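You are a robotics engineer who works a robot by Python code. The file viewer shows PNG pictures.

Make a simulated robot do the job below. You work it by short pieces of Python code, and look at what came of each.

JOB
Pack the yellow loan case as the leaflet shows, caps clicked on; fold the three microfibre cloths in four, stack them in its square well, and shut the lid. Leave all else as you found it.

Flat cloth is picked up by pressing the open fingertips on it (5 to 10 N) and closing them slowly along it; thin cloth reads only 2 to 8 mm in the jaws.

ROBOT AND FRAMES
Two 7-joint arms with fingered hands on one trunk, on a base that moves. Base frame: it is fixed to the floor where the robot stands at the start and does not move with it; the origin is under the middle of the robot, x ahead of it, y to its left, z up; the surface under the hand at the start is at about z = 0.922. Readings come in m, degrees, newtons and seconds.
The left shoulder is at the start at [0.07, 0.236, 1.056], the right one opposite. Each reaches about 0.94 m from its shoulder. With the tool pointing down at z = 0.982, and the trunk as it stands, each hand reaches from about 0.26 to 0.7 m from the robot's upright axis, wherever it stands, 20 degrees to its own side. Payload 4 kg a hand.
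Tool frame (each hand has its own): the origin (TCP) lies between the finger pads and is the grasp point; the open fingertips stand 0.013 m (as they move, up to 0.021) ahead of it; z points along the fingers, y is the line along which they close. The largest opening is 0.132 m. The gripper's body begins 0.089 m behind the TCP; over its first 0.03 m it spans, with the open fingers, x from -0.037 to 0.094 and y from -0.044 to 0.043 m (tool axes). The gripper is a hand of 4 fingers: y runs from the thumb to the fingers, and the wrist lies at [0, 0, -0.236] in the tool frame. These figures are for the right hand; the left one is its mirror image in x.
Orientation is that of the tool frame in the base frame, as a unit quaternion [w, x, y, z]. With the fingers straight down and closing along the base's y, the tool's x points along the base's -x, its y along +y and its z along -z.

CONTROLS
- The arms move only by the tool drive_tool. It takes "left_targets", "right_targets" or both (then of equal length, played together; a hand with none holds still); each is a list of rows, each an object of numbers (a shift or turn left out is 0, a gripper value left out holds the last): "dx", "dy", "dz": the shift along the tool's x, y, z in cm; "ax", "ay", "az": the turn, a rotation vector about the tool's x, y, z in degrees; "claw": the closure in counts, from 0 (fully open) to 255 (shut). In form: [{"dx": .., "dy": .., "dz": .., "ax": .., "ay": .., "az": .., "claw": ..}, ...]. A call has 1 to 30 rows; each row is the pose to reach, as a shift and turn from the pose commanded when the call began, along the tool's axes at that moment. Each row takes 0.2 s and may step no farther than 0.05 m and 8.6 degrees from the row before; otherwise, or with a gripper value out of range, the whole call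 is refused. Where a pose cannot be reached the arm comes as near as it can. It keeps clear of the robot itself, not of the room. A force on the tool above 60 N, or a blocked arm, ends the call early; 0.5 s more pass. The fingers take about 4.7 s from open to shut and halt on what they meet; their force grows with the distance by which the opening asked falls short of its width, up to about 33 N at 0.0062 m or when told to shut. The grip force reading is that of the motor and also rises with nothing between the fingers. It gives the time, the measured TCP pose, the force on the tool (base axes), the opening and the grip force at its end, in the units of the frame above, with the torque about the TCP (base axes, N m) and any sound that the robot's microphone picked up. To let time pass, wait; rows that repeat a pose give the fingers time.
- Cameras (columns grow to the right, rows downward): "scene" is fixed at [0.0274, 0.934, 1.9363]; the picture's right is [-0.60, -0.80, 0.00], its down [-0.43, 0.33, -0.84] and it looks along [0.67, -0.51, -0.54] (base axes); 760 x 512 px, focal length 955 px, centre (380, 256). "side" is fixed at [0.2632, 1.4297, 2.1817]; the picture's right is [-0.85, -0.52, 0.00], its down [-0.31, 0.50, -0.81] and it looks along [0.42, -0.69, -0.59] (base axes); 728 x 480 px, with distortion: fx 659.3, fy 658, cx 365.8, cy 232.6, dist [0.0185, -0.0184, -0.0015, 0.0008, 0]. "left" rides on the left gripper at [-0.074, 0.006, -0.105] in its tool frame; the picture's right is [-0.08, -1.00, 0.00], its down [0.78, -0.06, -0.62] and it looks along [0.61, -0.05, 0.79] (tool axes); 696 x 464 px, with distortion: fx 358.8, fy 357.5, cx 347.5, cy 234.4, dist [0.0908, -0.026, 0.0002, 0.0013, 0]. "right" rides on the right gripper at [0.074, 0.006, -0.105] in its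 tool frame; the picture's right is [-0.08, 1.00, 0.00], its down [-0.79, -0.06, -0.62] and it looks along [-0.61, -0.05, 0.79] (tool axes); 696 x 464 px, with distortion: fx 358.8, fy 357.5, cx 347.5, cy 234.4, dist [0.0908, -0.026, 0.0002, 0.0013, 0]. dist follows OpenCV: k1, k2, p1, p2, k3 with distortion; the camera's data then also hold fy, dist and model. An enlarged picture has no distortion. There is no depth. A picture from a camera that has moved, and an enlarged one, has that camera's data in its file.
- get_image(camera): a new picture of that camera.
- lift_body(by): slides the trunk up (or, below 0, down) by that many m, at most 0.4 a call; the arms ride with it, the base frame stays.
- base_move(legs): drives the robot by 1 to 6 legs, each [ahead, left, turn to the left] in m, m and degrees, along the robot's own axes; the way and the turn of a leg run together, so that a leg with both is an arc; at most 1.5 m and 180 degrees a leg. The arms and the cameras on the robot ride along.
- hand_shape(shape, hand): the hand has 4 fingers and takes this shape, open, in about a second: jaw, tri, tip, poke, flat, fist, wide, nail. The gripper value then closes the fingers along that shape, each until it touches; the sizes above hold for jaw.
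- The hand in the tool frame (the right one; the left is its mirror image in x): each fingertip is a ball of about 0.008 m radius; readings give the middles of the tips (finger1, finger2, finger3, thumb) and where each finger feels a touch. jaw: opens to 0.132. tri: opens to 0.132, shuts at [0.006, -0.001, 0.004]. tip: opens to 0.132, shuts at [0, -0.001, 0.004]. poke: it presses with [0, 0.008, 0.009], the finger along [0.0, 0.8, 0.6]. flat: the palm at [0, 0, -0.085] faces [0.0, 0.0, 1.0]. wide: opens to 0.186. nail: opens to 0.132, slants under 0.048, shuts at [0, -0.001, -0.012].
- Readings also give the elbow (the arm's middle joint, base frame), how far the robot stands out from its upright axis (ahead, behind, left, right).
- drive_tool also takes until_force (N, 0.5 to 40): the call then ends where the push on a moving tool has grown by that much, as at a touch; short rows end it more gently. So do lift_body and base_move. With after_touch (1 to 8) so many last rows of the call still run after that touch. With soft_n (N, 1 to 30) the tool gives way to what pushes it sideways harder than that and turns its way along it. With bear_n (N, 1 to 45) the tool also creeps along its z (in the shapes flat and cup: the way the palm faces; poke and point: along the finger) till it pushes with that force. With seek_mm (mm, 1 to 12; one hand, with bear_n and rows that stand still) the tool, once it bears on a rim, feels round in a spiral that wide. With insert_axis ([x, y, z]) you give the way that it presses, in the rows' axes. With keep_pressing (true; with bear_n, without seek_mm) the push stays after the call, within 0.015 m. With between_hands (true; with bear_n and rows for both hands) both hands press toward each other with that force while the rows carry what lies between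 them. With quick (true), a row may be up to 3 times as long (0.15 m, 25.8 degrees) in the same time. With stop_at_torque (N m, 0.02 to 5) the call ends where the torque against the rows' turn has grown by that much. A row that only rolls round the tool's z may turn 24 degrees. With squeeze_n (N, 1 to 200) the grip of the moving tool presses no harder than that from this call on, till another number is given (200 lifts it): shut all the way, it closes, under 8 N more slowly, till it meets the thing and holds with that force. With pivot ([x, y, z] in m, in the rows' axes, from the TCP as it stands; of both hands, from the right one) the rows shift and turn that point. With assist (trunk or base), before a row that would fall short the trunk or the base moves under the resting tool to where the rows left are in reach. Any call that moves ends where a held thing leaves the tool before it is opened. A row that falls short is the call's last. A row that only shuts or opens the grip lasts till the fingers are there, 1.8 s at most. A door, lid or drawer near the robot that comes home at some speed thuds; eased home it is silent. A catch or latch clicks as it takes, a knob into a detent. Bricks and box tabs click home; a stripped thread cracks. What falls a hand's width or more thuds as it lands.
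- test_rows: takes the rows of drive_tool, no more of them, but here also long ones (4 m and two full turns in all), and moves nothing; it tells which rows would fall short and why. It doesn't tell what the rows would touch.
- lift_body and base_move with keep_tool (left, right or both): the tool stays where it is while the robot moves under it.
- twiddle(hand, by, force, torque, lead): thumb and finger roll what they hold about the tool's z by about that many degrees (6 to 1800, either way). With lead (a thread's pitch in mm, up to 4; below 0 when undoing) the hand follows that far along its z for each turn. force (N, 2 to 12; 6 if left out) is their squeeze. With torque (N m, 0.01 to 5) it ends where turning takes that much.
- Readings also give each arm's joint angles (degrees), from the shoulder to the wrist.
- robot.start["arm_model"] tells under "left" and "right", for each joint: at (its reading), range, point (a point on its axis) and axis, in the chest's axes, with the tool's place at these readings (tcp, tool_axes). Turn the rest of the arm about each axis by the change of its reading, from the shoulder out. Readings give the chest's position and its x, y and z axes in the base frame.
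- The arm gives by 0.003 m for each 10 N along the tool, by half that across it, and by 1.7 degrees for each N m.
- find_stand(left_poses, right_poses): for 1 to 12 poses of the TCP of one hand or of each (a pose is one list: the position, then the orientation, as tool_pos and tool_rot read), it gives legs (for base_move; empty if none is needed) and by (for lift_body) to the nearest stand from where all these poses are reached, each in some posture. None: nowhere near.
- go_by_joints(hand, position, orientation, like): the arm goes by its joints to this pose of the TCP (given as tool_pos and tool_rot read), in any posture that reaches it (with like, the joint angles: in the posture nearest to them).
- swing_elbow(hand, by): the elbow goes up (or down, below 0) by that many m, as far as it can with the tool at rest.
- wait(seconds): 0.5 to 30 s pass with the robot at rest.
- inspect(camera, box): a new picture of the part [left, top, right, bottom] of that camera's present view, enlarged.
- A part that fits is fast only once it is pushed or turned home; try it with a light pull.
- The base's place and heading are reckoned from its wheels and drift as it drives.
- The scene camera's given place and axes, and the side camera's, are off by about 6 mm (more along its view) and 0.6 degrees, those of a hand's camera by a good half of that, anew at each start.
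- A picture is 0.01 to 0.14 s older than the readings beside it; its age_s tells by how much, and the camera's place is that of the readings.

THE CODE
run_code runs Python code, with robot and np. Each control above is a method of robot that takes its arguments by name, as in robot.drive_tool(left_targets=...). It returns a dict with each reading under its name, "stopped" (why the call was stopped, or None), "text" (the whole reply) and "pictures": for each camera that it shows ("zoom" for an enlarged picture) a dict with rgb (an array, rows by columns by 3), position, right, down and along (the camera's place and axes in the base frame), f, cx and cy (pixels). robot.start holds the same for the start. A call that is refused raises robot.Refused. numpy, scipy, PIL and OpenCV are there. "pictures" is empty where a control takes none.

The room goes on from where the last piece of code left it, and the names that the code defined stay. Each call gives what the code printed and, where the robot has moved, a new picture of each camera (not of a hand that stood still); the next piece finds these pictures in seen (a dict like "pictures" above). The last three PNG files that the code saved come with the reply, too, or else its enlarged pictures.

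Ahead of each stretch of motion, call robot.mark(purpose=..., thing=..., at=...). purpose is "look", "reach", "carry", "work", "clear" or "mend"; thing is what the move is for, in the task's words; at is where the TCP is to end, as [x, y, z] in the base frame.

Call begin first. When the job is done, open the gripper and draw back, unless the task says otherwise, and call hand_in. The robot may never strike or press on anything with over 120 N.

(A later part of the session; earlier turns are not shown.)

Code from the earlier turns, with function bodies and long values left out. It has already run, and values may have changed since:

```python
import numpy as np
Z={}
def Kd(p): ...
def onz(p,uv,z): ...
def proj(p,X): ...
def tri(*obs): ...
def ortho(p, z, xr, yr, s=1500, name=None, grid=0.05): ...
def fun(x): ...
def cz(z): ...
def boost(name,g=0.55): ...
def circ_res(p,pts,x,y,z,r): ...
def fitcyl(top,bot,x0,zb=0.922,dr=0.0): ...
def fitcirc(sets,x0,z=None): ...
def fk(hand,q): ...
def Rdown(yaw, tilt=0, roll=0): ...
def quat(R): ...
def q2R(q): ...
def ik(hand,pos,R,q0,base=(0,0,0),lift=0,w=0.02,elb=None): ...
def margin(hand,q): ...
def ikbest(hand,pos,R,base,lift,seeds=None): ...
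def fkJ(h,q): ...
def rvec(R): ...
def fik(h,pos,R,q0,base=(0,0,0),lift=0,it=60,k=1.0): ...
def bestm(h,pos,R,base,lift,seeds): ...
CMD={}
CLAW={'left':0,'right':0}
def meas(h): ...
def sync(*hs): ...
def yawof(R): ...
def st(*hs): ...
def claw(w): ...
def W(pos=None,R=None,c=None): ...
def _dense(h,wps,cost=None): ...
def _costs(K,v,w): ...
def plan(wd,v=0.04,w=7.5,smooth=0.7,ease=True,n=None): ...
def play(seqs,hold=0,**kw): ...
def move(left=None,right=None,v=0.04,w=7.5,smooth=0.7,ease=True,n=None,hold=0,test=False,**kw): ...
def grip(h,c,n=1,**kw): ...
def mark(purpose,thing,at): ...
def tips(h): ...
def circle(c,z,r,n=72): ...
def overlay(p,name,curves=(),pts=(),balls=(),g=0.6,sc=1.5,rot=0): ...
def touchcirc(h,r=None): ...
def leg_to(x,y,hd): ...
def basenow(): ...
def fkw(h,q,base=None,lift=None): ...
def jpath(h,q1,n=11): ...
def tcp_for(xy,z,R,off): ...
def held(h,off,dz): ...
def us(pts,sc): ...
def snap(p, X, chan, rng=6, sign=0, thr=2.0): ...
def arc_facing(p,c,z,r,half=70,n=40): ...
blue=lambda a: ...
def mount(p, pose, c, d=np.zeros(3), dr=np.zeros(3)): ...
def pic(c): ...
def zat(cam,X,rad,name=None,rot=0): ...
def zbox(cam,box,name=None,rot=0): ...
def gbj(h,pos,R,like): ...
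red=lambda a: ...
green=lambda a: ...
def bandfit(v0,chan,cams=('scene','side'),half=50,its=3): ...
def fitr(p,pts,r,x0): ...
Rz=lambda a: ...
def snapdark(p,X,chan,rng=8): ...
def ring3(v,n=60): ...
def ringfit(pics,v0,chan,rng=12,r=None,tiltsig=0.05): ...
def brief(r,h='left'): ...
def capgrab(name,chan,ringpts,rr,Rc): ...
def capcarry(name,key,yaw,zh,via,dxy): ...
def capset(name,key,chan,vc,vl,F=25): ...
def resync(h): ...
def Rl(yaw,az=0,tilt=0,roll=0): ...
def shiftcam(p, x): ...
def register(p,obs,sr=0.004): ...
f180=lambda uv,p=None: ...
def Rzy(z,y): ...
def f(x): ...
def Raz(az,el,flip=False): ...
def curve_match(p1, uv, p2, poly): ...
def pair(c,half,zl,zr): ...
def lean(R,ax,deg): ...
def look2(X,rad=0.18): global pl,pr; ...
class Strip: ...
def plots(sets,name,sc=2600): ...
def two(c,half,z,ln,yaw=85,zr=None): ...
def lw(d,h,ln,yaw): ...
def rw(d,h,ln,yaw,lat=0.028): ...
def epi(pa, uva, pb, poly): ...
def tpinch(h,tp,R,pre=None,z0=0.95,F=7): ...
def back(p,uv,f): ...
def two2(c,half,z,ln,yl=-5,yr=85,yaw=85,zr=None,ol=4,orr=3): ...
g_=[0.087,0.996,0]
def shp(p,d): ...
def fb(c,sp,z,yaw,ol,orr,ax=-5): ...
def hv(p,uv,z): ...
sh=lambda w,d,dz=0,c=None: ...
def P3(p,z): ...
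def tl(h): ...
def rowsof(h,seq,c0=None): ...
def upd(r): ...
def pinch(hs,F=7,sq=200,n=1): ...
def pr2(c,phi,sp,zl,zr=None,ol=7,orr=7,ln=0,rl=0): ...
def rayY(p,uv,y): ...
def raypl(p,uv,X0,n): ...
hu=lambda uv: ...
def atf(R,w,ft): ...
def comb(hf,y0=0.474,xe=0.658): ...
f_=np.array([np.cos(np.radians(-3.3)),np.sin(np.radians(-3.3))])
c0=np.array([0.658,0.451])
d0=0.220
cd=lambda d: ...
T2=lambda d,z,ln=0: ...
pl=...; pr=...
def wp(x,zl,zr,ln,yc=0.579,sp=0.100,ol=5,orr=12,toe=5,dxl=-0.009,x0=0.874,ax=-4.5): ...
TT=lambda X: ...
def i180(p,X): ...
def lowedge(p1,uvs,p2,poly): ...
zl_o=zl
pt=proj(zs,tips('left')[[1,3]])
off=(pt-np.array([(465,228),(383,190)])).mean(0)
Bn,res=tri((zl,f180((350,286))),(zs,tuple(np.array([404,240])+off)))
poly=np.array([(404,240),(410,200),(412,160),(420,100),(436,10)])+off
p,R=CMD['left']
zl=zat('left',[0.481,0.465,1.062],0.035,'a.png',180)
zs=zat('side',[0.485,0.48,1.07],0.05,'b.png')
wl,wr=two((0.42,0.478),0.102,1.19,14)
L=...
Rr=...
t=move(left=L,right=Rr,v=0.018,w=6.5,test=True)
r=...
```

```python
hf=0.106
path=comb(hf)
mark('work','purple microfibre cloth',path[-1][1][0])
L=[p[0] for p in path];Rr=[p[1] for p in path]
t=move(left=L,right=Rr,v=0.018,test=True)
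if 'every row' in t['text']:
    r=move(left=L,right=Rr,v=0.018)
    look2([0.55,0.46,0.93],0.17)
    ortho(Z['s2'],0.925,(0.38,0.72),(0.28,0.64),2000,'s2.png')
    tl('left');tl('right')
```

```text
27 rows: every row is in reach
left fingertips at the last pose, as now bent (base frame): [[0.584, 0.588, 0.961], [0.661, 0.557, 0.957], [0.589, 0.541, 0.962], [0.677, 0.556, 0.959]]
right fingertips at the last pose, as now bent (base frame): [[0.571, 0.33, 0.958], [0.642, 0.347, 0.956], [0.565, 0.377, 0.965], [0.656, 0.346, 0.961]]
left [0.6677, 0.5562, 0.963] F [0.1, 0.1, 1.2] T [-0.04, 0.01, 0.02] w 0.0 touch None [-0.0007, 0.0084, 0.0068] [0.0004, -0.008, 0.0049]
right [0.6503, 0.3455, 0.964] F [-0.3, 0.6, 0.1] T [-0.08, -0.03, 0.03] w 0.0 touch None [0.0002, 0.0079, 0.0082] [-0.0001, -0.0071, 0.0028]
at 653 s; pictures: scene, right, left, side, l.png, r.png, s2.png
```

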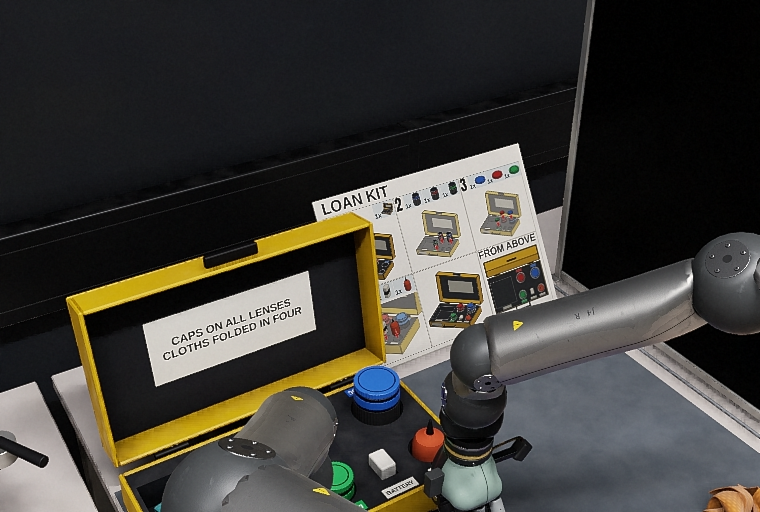

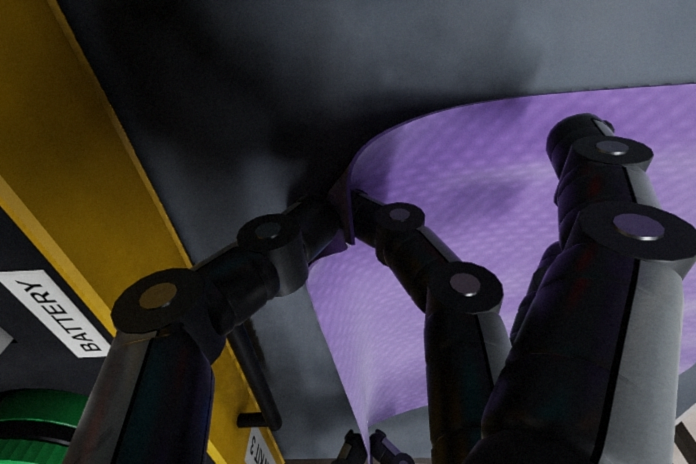

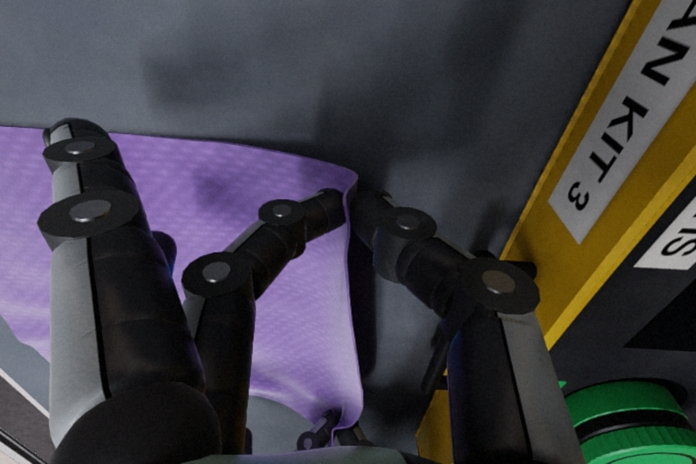

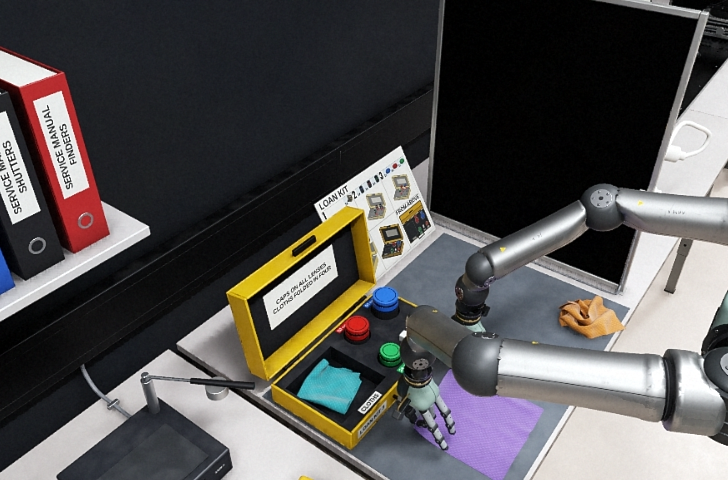

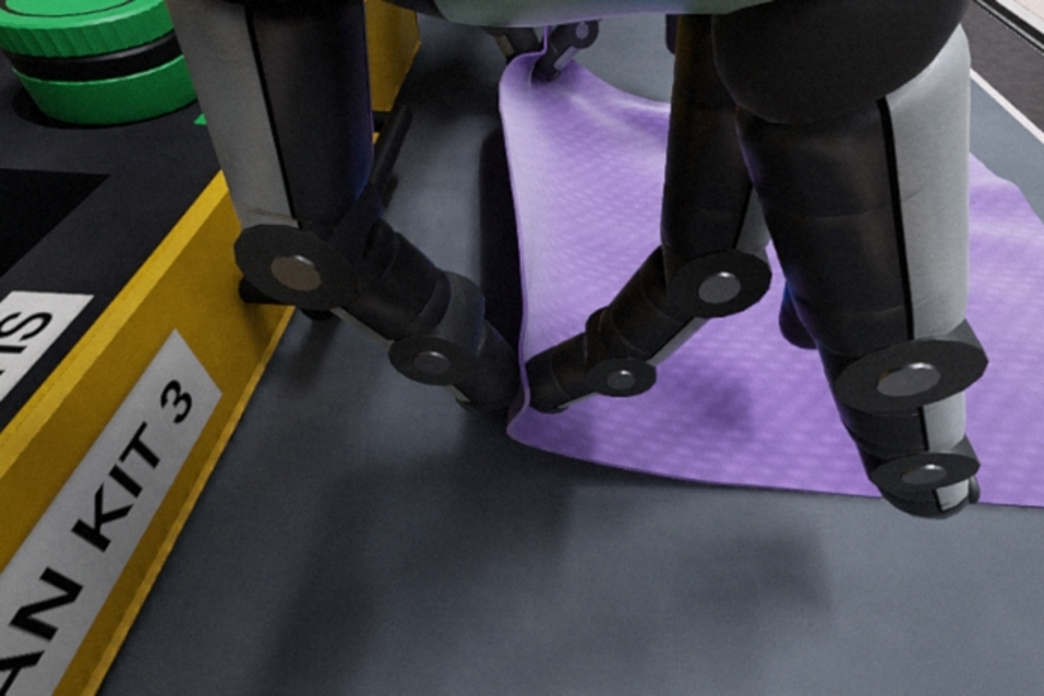

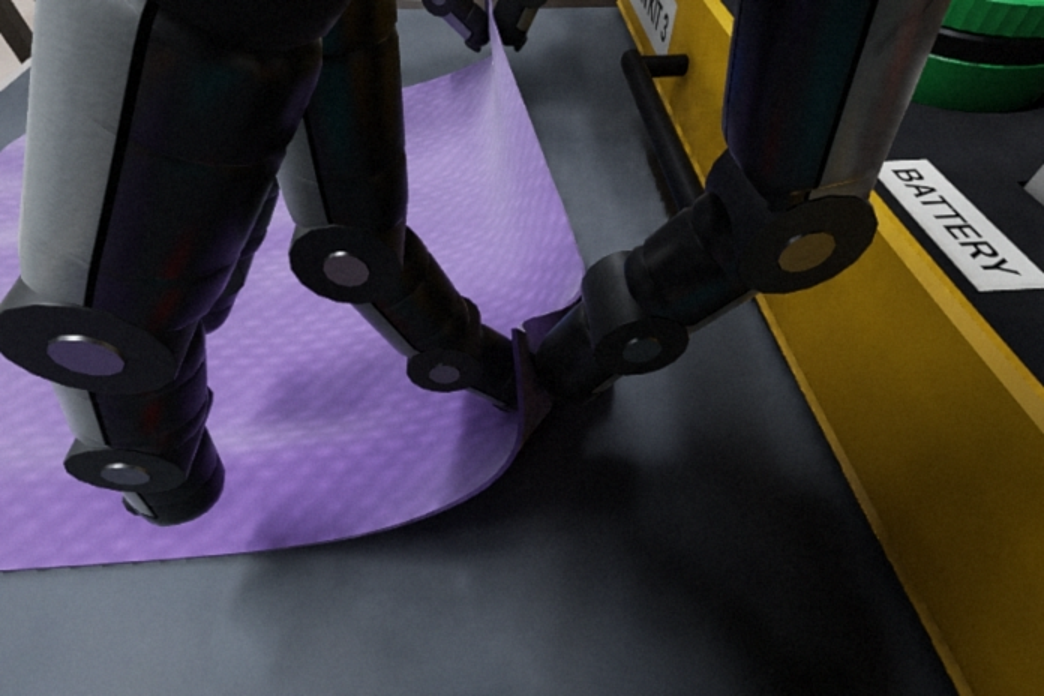

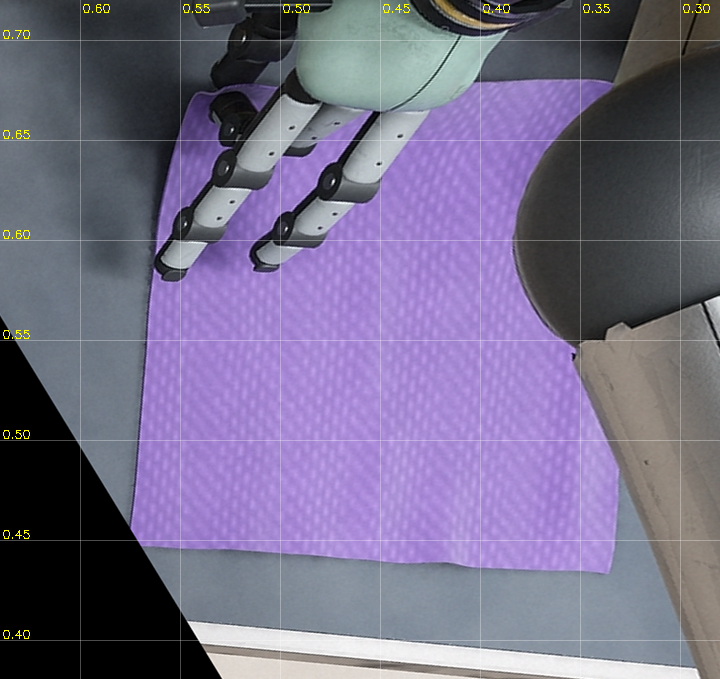

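```python
print(f_,g_,c0,d0)
a_=np.radians(-3.5);f_=np.array([np.cos(a_),np.sin(a_)]);print(f_)
c0=(CMD['left'][0][:2]+CMD['right'][0][:2])/2;d0=float((c0-np.array([0.441,0.464]))@f_);print(c0,d0)
hf=0.106
path=[T2(d,z) for d,z in [(0.198,0.975),(0.15,0.982),(0.09,0.976),(0.04,0.963),(0.004,0.952)]]
mark('work','purple microfibre cloth',path[-1][1][0])
L=[p[0] for p in path];Rr=[p[1] for p in path]
t=move(left=L,right=Rr,v=0.012,test=True)
if 'every row' in t['text']:
    r=move(left=L,right=Rr,v=0.012)
    look2([0.50,0.46,0.93],0.19)
    ortho(Z['s2'],0.925,(0.38,0.72),(0.28,0.64),2000,'s2.png')
    tl('left');tl('right')
```

```text
[ 0.998 -0.058] [0.087, 0.996, 0] [0.658 0.451] 0.22
[ 0.998 -0.061]
[0.658 0.451] 0.2173852193591262
21 rows: every row is in reach
left fingertips at the last pose, as now bent (base frame): [[0.368, 0.599, 0.951], [0.445, 0.571, 0.946], [0.374, 0.553, 0.952], [0.461, 0.57, 0.948]]
right fingertips at the last pose, as now bent (base frame): [[0.361, 0.341, 0.948], [0.432, 0.36, 0.946], [0.354, 0.387, 0.955], [0.446, 0.359, 0.951]]
left [0.4531, 0.5702, 0.9537] F [0.1, -0.5, 1.0] T [-0.01, 0.02, 0.01] w 0.0 touch None [-0.0007, 0.0084, 0.0068] [0.0004, -0.008, 0.0049]
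right [0.4394, 0.3579, 0.9535] F [0.2, 1.1, 0.0] T [-0.06, 0.05, 0.04] w 0.0 touch None [0.0002, 0.0079, 0.0082] [-0.0001, -0.0071, 0.0028]
at 659 s; pictures: scene, right, left, side, l.png, r.png, s2.png
```

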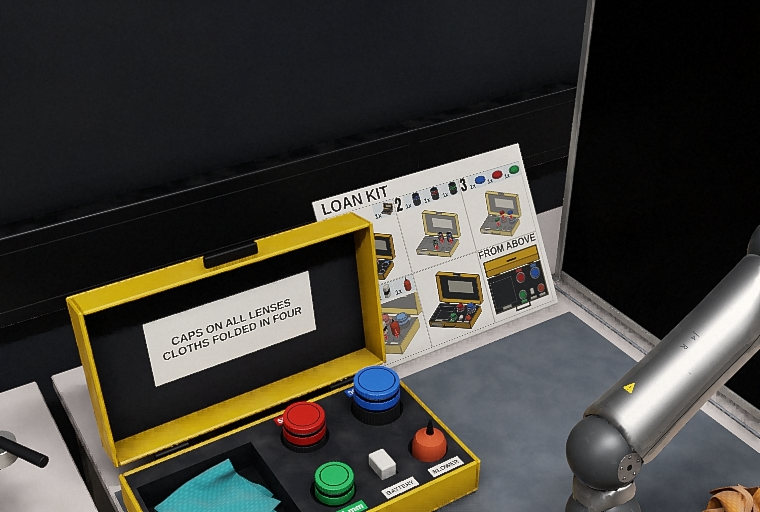

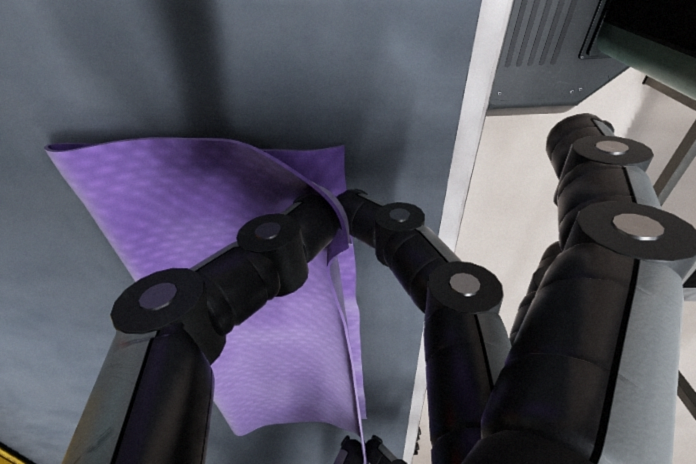

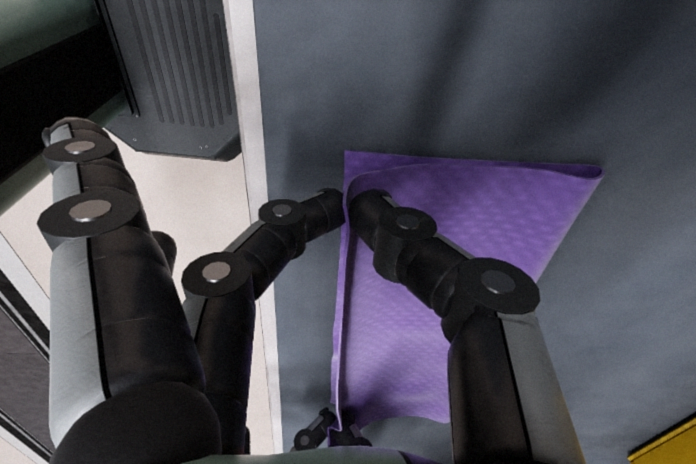

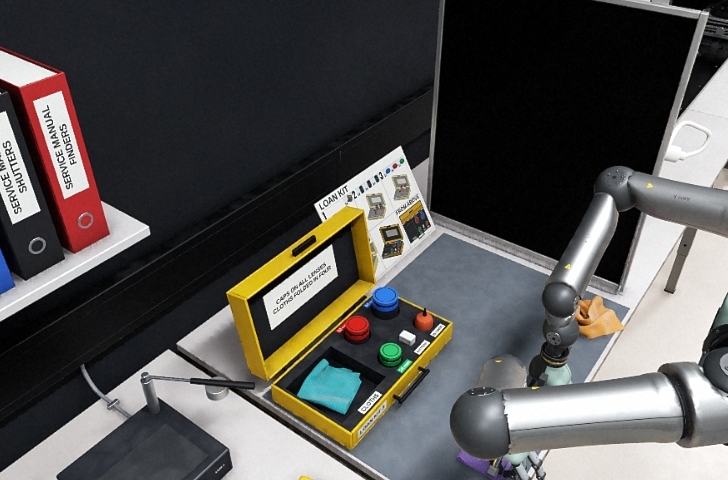

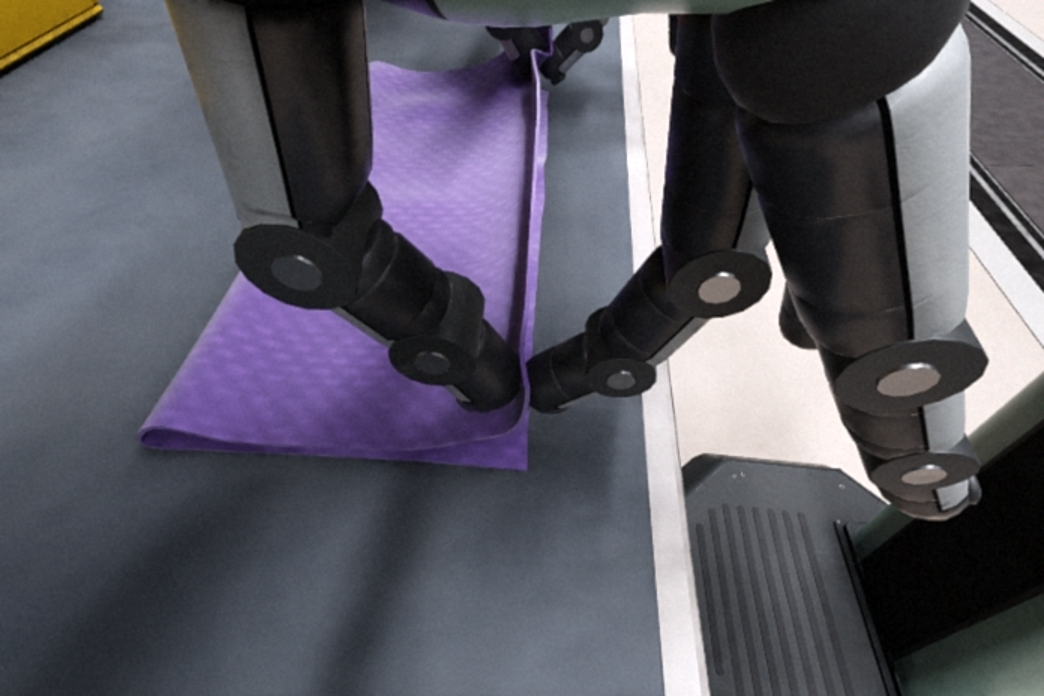

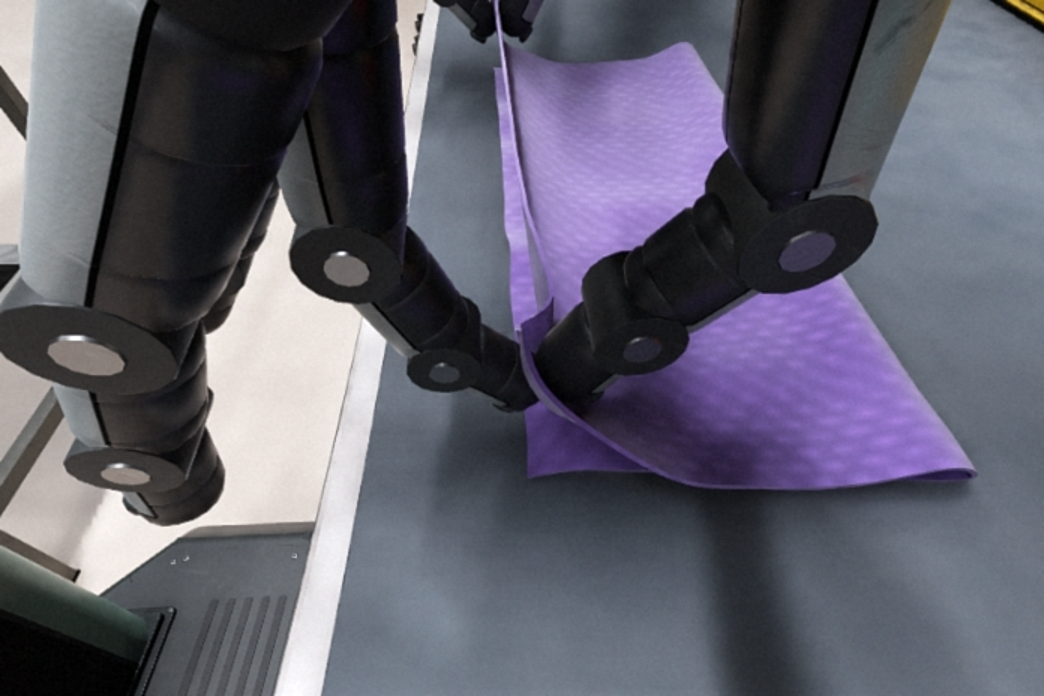

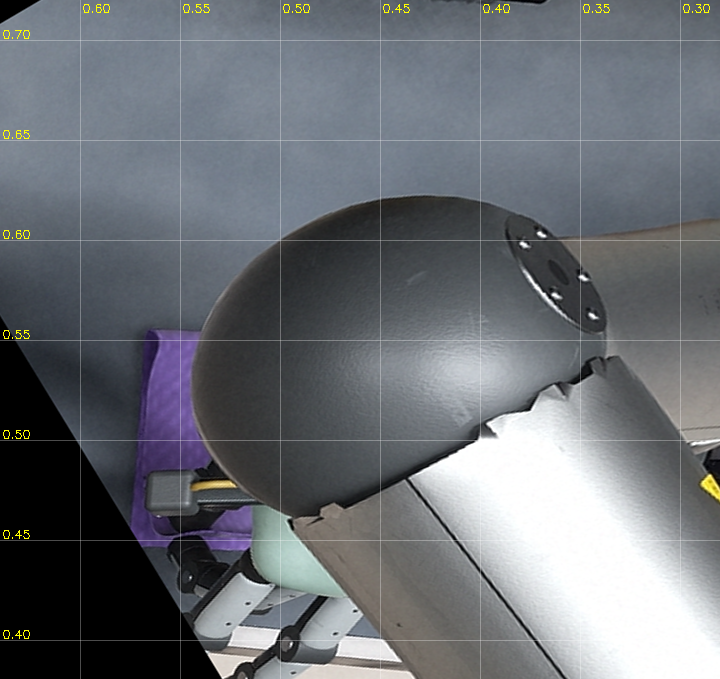

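```python
for nm,p,a,b in [('left',pl,(527,470),(141,438)),('right',pr,(528,478),(976,473))]:
    A=onz(p,hu(a),0.9245);Bc=onz(p,hu(b),0.928);print(nm,A,Bc,np.linalg.norm((A-Bc)[:2]))
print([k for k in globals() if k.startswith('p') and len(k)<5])
```

```text
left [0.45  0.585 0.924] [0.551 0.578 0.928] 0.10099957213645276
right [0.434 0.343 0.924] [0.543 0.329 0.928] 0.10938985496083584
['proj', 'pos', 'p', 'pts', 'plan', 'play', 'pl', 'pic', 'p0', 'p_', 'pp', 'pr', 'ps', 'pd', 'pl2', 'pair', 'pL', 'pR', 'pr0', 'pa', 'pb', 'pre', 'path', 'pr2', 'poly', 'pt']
at 659 s; pictures: none, as the robot has not moved
```

```python
wl=W(CMD['left'][0]+np.r_[f_*0.012,-0.003],CMD['left'][1]);wr=W(CMD['right'][0]+np.r_[f_*0.005,-0.002],CMD['right'][1])
r=move(left=[wl],right=[wr],v=0.005)
look2([0.50,0.46,0.93],0.19)
tl('left');tl('right')
```

```text
left [0.4649, 0.5701, 0.9506] F [0.1, -0.3, 0.9] T [-0.05, 0.01, 0.01] w 0.0 touch None [-0.0007, 0.0084, 0.0068] [0.0004, -0.008, 0.0049]
right [0.4442, 0.3577, 0.9517] F [0.1, 0.9, 0.1] T [-0.04, 0.03, 0.03] w 0.0 touch None [0.0002, 0.0079, 0.0082] [-0.0001, -0.0071, 0.0028]
at 660 s; pictures: scene, right, left, side, s2.png, l.png, r.png
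```

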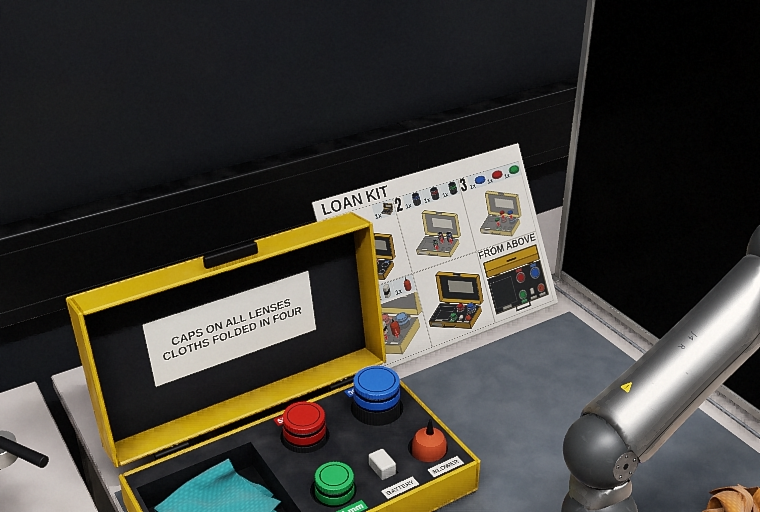

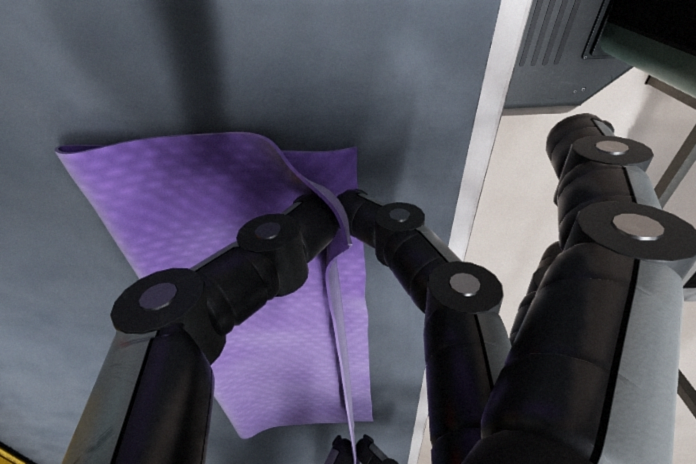

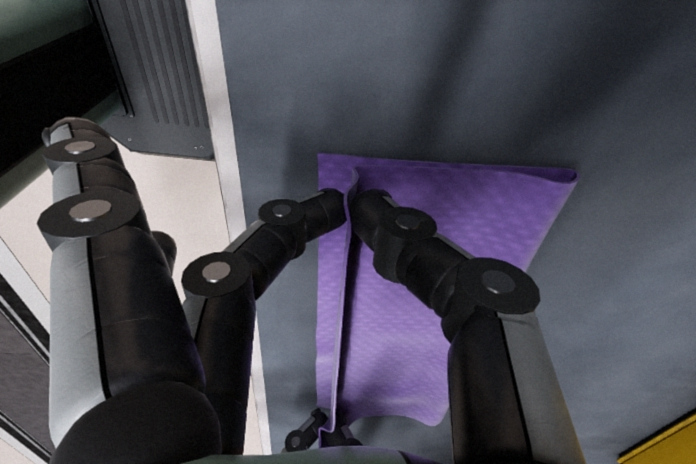

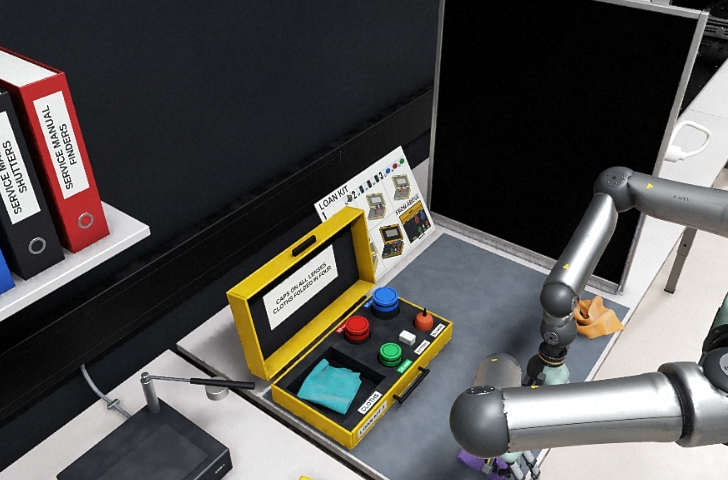

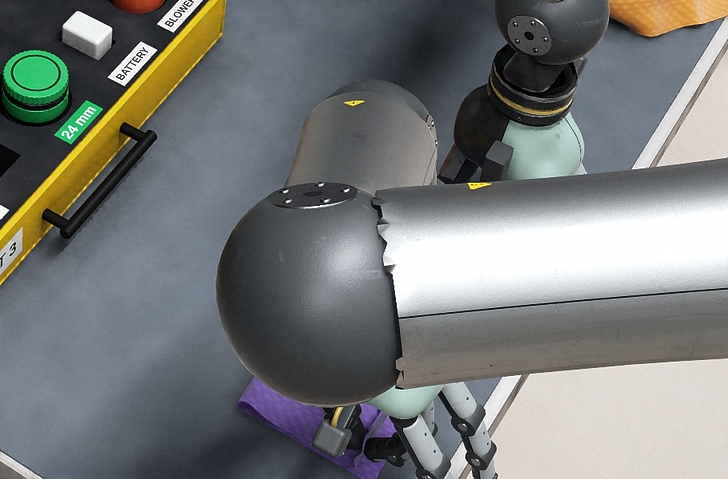

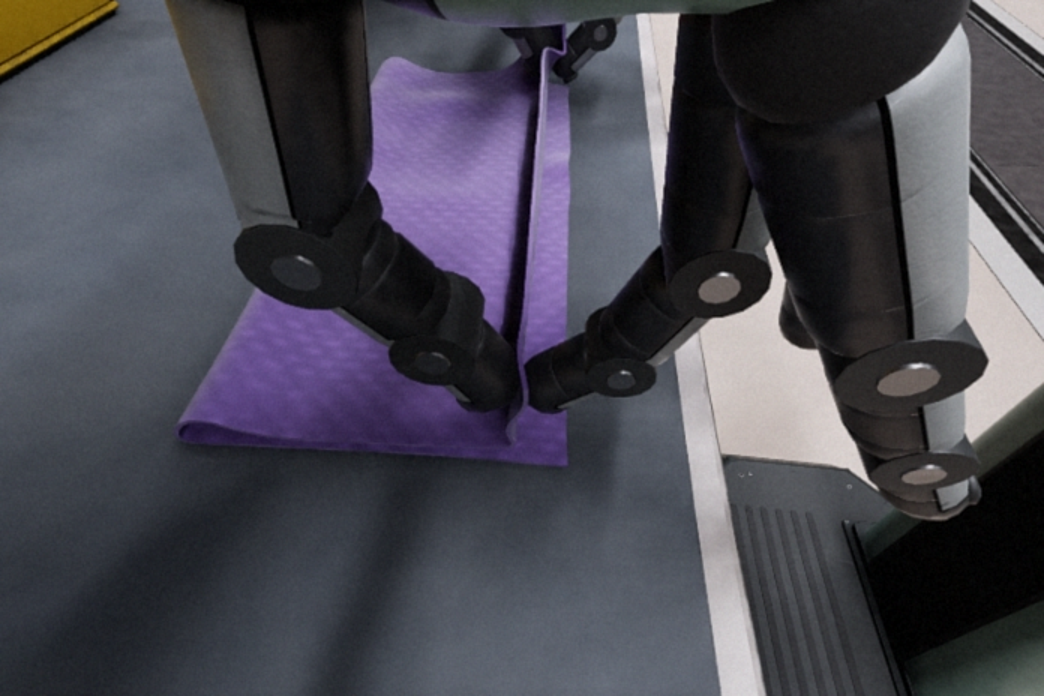

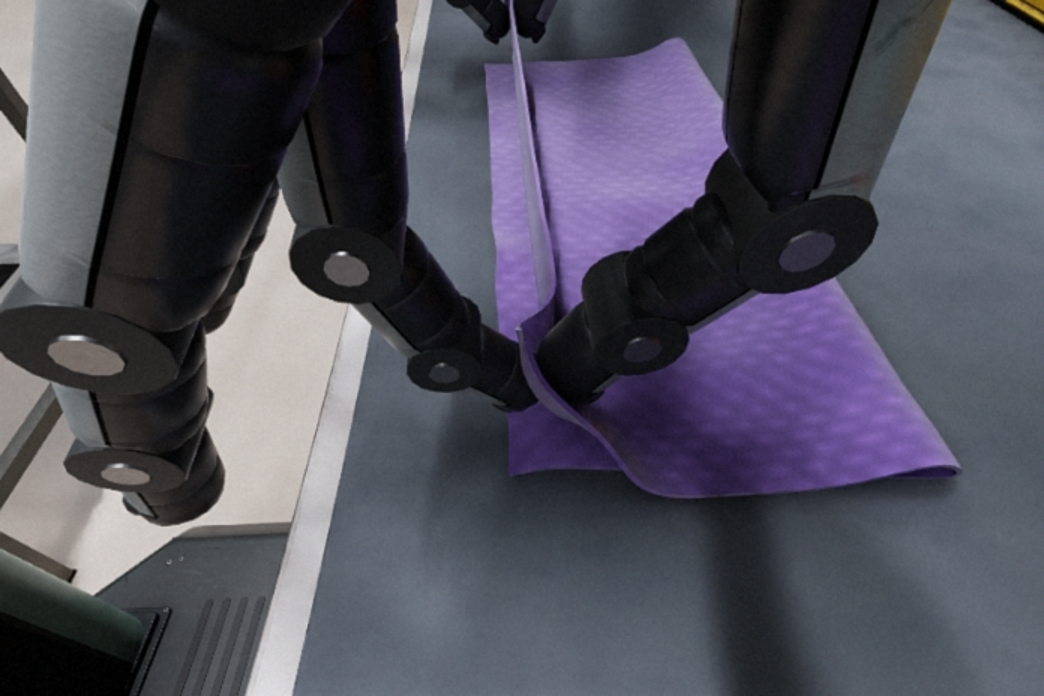

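```python
wl,wr=T2(0.002,0.950)
r=move(left=[wl],right=[wr],v=0.007)
mark('clear','purple microfibre cloth',sh(wr,-0.028,0.03)[0])
c=claw(0.024)
r=upd(robot.drive_tool(left_targets=[{'claw':c}],right_targets=[{'claw':c}]));CLAW['left']=CLAW['right']=c
print(r['stopped']);tl('left');tl('right')
if r['stopped']:
    sync();r=upd(robot.drive_tool(left_targets=[{'claw':c}],right_targets=[{'claw':c}]))
r=move(left=[sh(wl,-0.02,0.001),sh(wl,-0.028,0.012),sh(wl,-0.026,0.035)],right=[sh(wr,-0.02,0.001),sh(wr,-0.028,0.012),sh(wr,-0.026,0.035)],v=0.01)
look2([0.50,0.46,0.93],0.19)
tl('left');tl('right')
```

```text
None
left [0.4512, 0.5713, 0.9511] F [0.4, 0.0, 1.1] T [0.01, 0.05, 0.01] w 0.0253 touch None [-0.0002, 0.0197, 0.0051] [0.0002, -0.0213, 0.0033]
right [0.4377, 0.3585, 0.9517] F [0.1, 0.4, -0.1] T [-0.07, 0.02, 0.02] w 0.025 touch None [-0.0003, 0.0201, 0.0045] [0.0001, -0.0213, 0.0025]
left [0.4255, 0.5732, 0.9861] F [0.2, -0.6, 1.0] T [0.1, 0.03, 0.01] w 0.0252 touch None [-0.0002, 0.0197, 0.0051] [0.0002, -0.0213, 0.0033]
right [0.4119, 0.3606, 0.9869] F [0.1, 0.3, -0.3] T [-0.04, 0.03, 0.02] w 0.025 touch None [-0.0003, 0.0201, 0.0045] [0.0001, -0.0213, 0.0025]
at 665 s; pictures: scene, right, left, side, s2.png, l.png, r.png
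```

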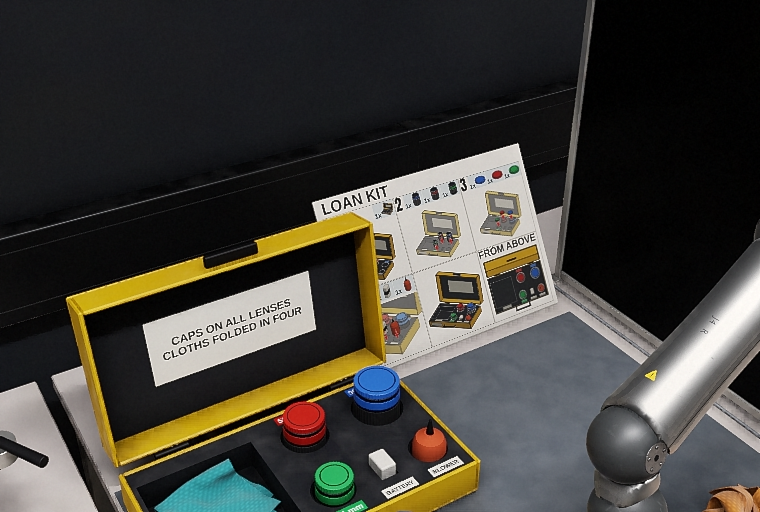

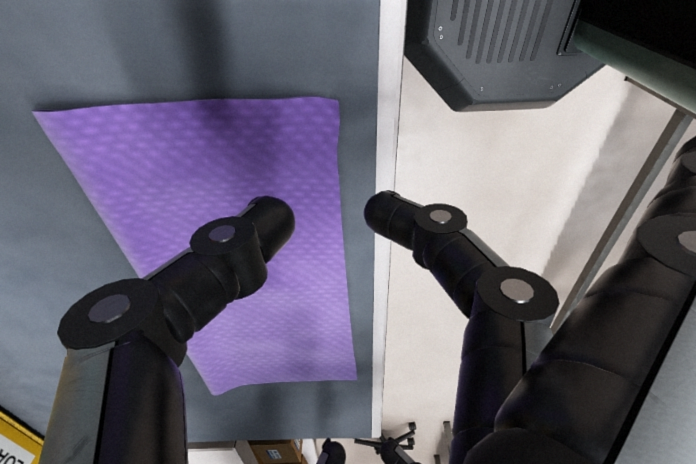

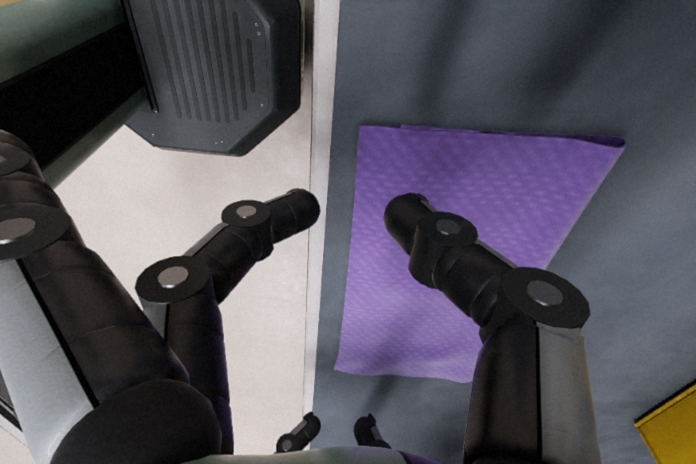

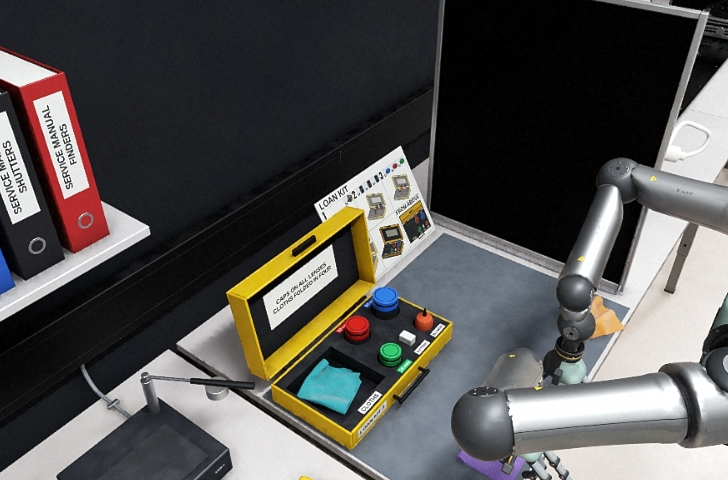

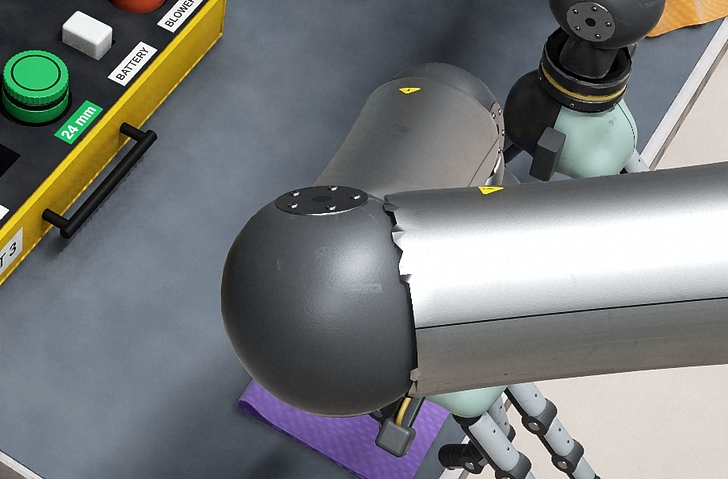

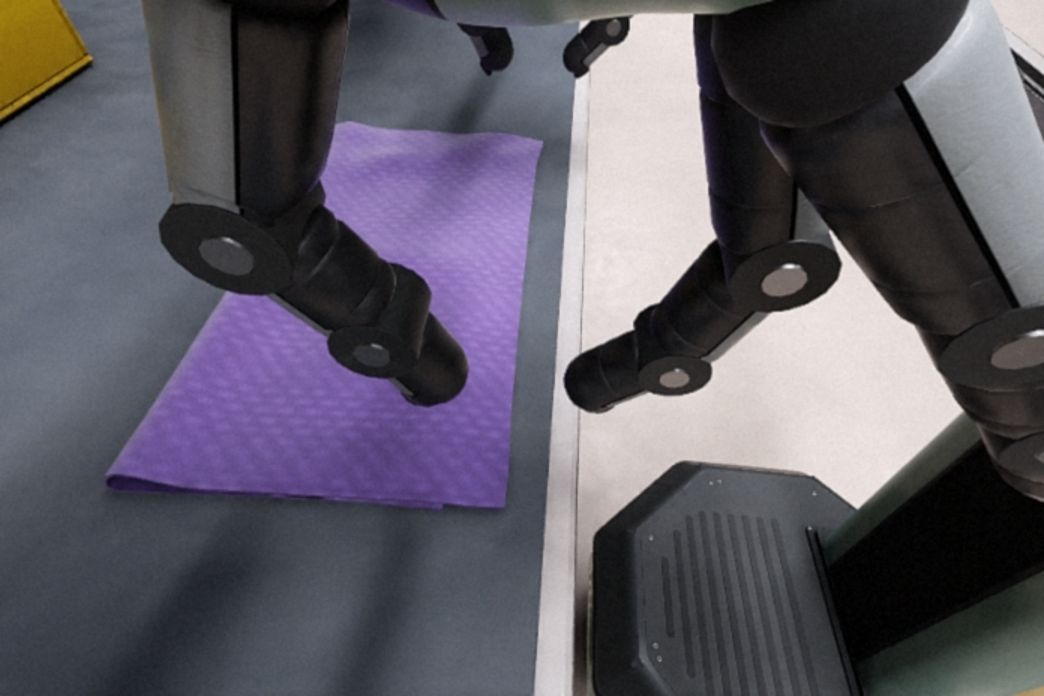

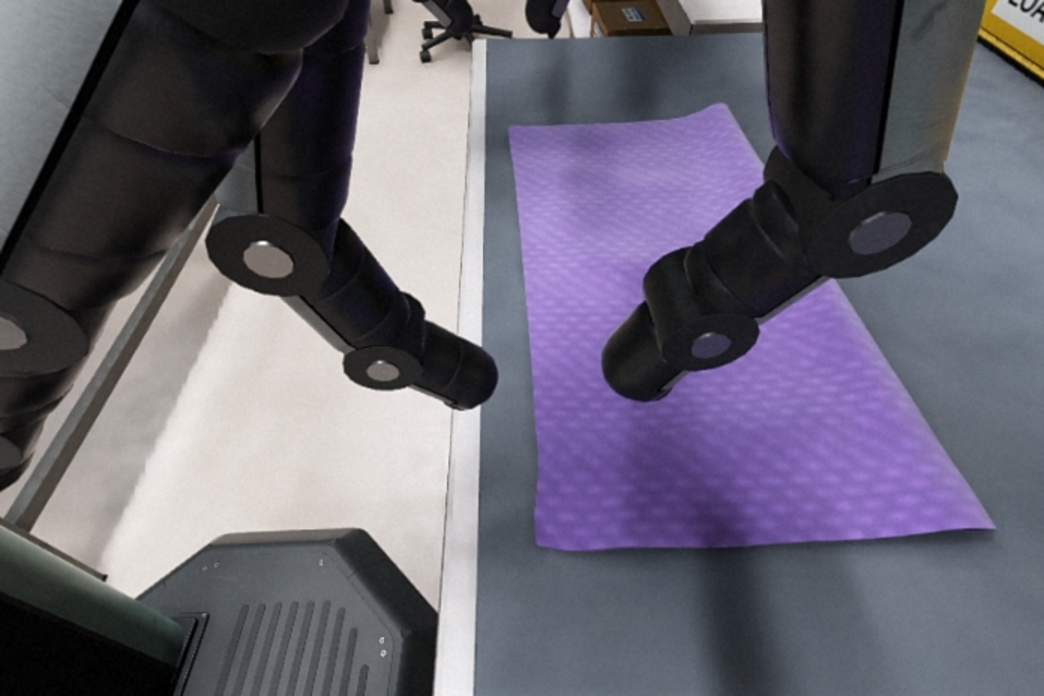

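```python
print('left cam: top FL',onz(pl,hu((504,507)),0.925),'bottom FL',onz(pl,hu((442,509)),0.9245),'crease L',onz(pl,hu((106,480)),0.929),'FR',onz(pl,hu((543,142)),0.925),'crease R',onz(pl,hu((345,122)),0.936))
print('right cam: top FR',onz(pr,hu((537,545)),0.925),'crease R',onz(pr,hu((996,528)),0.929),'FL',onz(pr,hu((509,126)),0.925),'crease L',onz(pr,hu((724,103)),0.936))
```

```text
left cam: top FL [0.429 0.583 0.925] bottom FL [0.448 0.584 0.924] crease L [0.551 0.577 0.929] FR [0.414 0.352 0.925] crease R [0.528 0.356 0.936]
right cam: top FR [0.409 0.34  0.925] crease R [0.54  0.329 0.929] FL [0.43  0.59  0.925] crease L [0.554 0.578 0.936]
at 665 s; pictures: none, as the robot has not moved
```

```python
tpL=np.array([0.535,0.456])
RLp=Rl(-4,176,6,-1);RRp=Rl(-4,-4,7,-1)
mark('reach','crease of the purple cloth',P3(tpL,0.9375))
L=[W([0.48,0.56,1.0],Rl(60,-120,4)),W([0.533,0.505,0.995],Rl(20,-170,5)),W(P3(tpL,0.962),RLp,claw(0.026))]
Rr=[W([0.412,0.372,1.0],Rl(60,60,4)),W([0.42,0.412,1.003],Rl(20,15,6)),W([0.432,0.462,0.995],RRp,claw(0.05))]
t=move(left=L,right=Rr,v=0.02,test=True)
if 'every row' in t['text']:
    r=move(left=L,right=Rr,v=0.02)
    look2([0.49,0.46,0.93],0.16)
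    ortho(pl,0.928,(0.40,0.60),(0.30,0.62),2500,'s2.png',grid=0.02)
    tl('left');tl('right');print(tips('left'))
```

```text
14 rows: every row is in reach
left fingertips at the last pose, as now bent (base frame): [[0.568, 0.558, 0.975], [0.537, 0.477, 0.959], [0.522, 0.561, 0.98], [0.534, 0.435, 0.96]]
right fingertips at the last pose, as now bent (base frame): [[0.416, 0.567, 1.009], [0.435, 0.483, 0.992], [0.461, 0.564, 1.014], [0.432, 0.441, 0.993]]
left [0.5364, 0.4563, 0.9641] F [0.1, 0.1, 0.8] T [-0.03, -0.01, 0.01] w 0.0267 touch None [0.0, 0.0208, 0.0051] [0.0007, -0.0231, 0.0043]
right [0.4327, 0.4623, 0.9968] F [0.0, 0.2, -0.3] T [-0.03, 0.0, 0.01] w 0.0479 touch None [0.0001, 0.0315, 0.0043] [-0.0005, -0.0339, 0.0049]
[[0.568 0.558 0.975]
 [0.537 0.477 0.959]
 [0.522 0.56  0.98 ]
 [0.534 0.433 0.96 ]]
at 668 s; pictures: scene, right, left, side, l.png, r.png, s2.png
```

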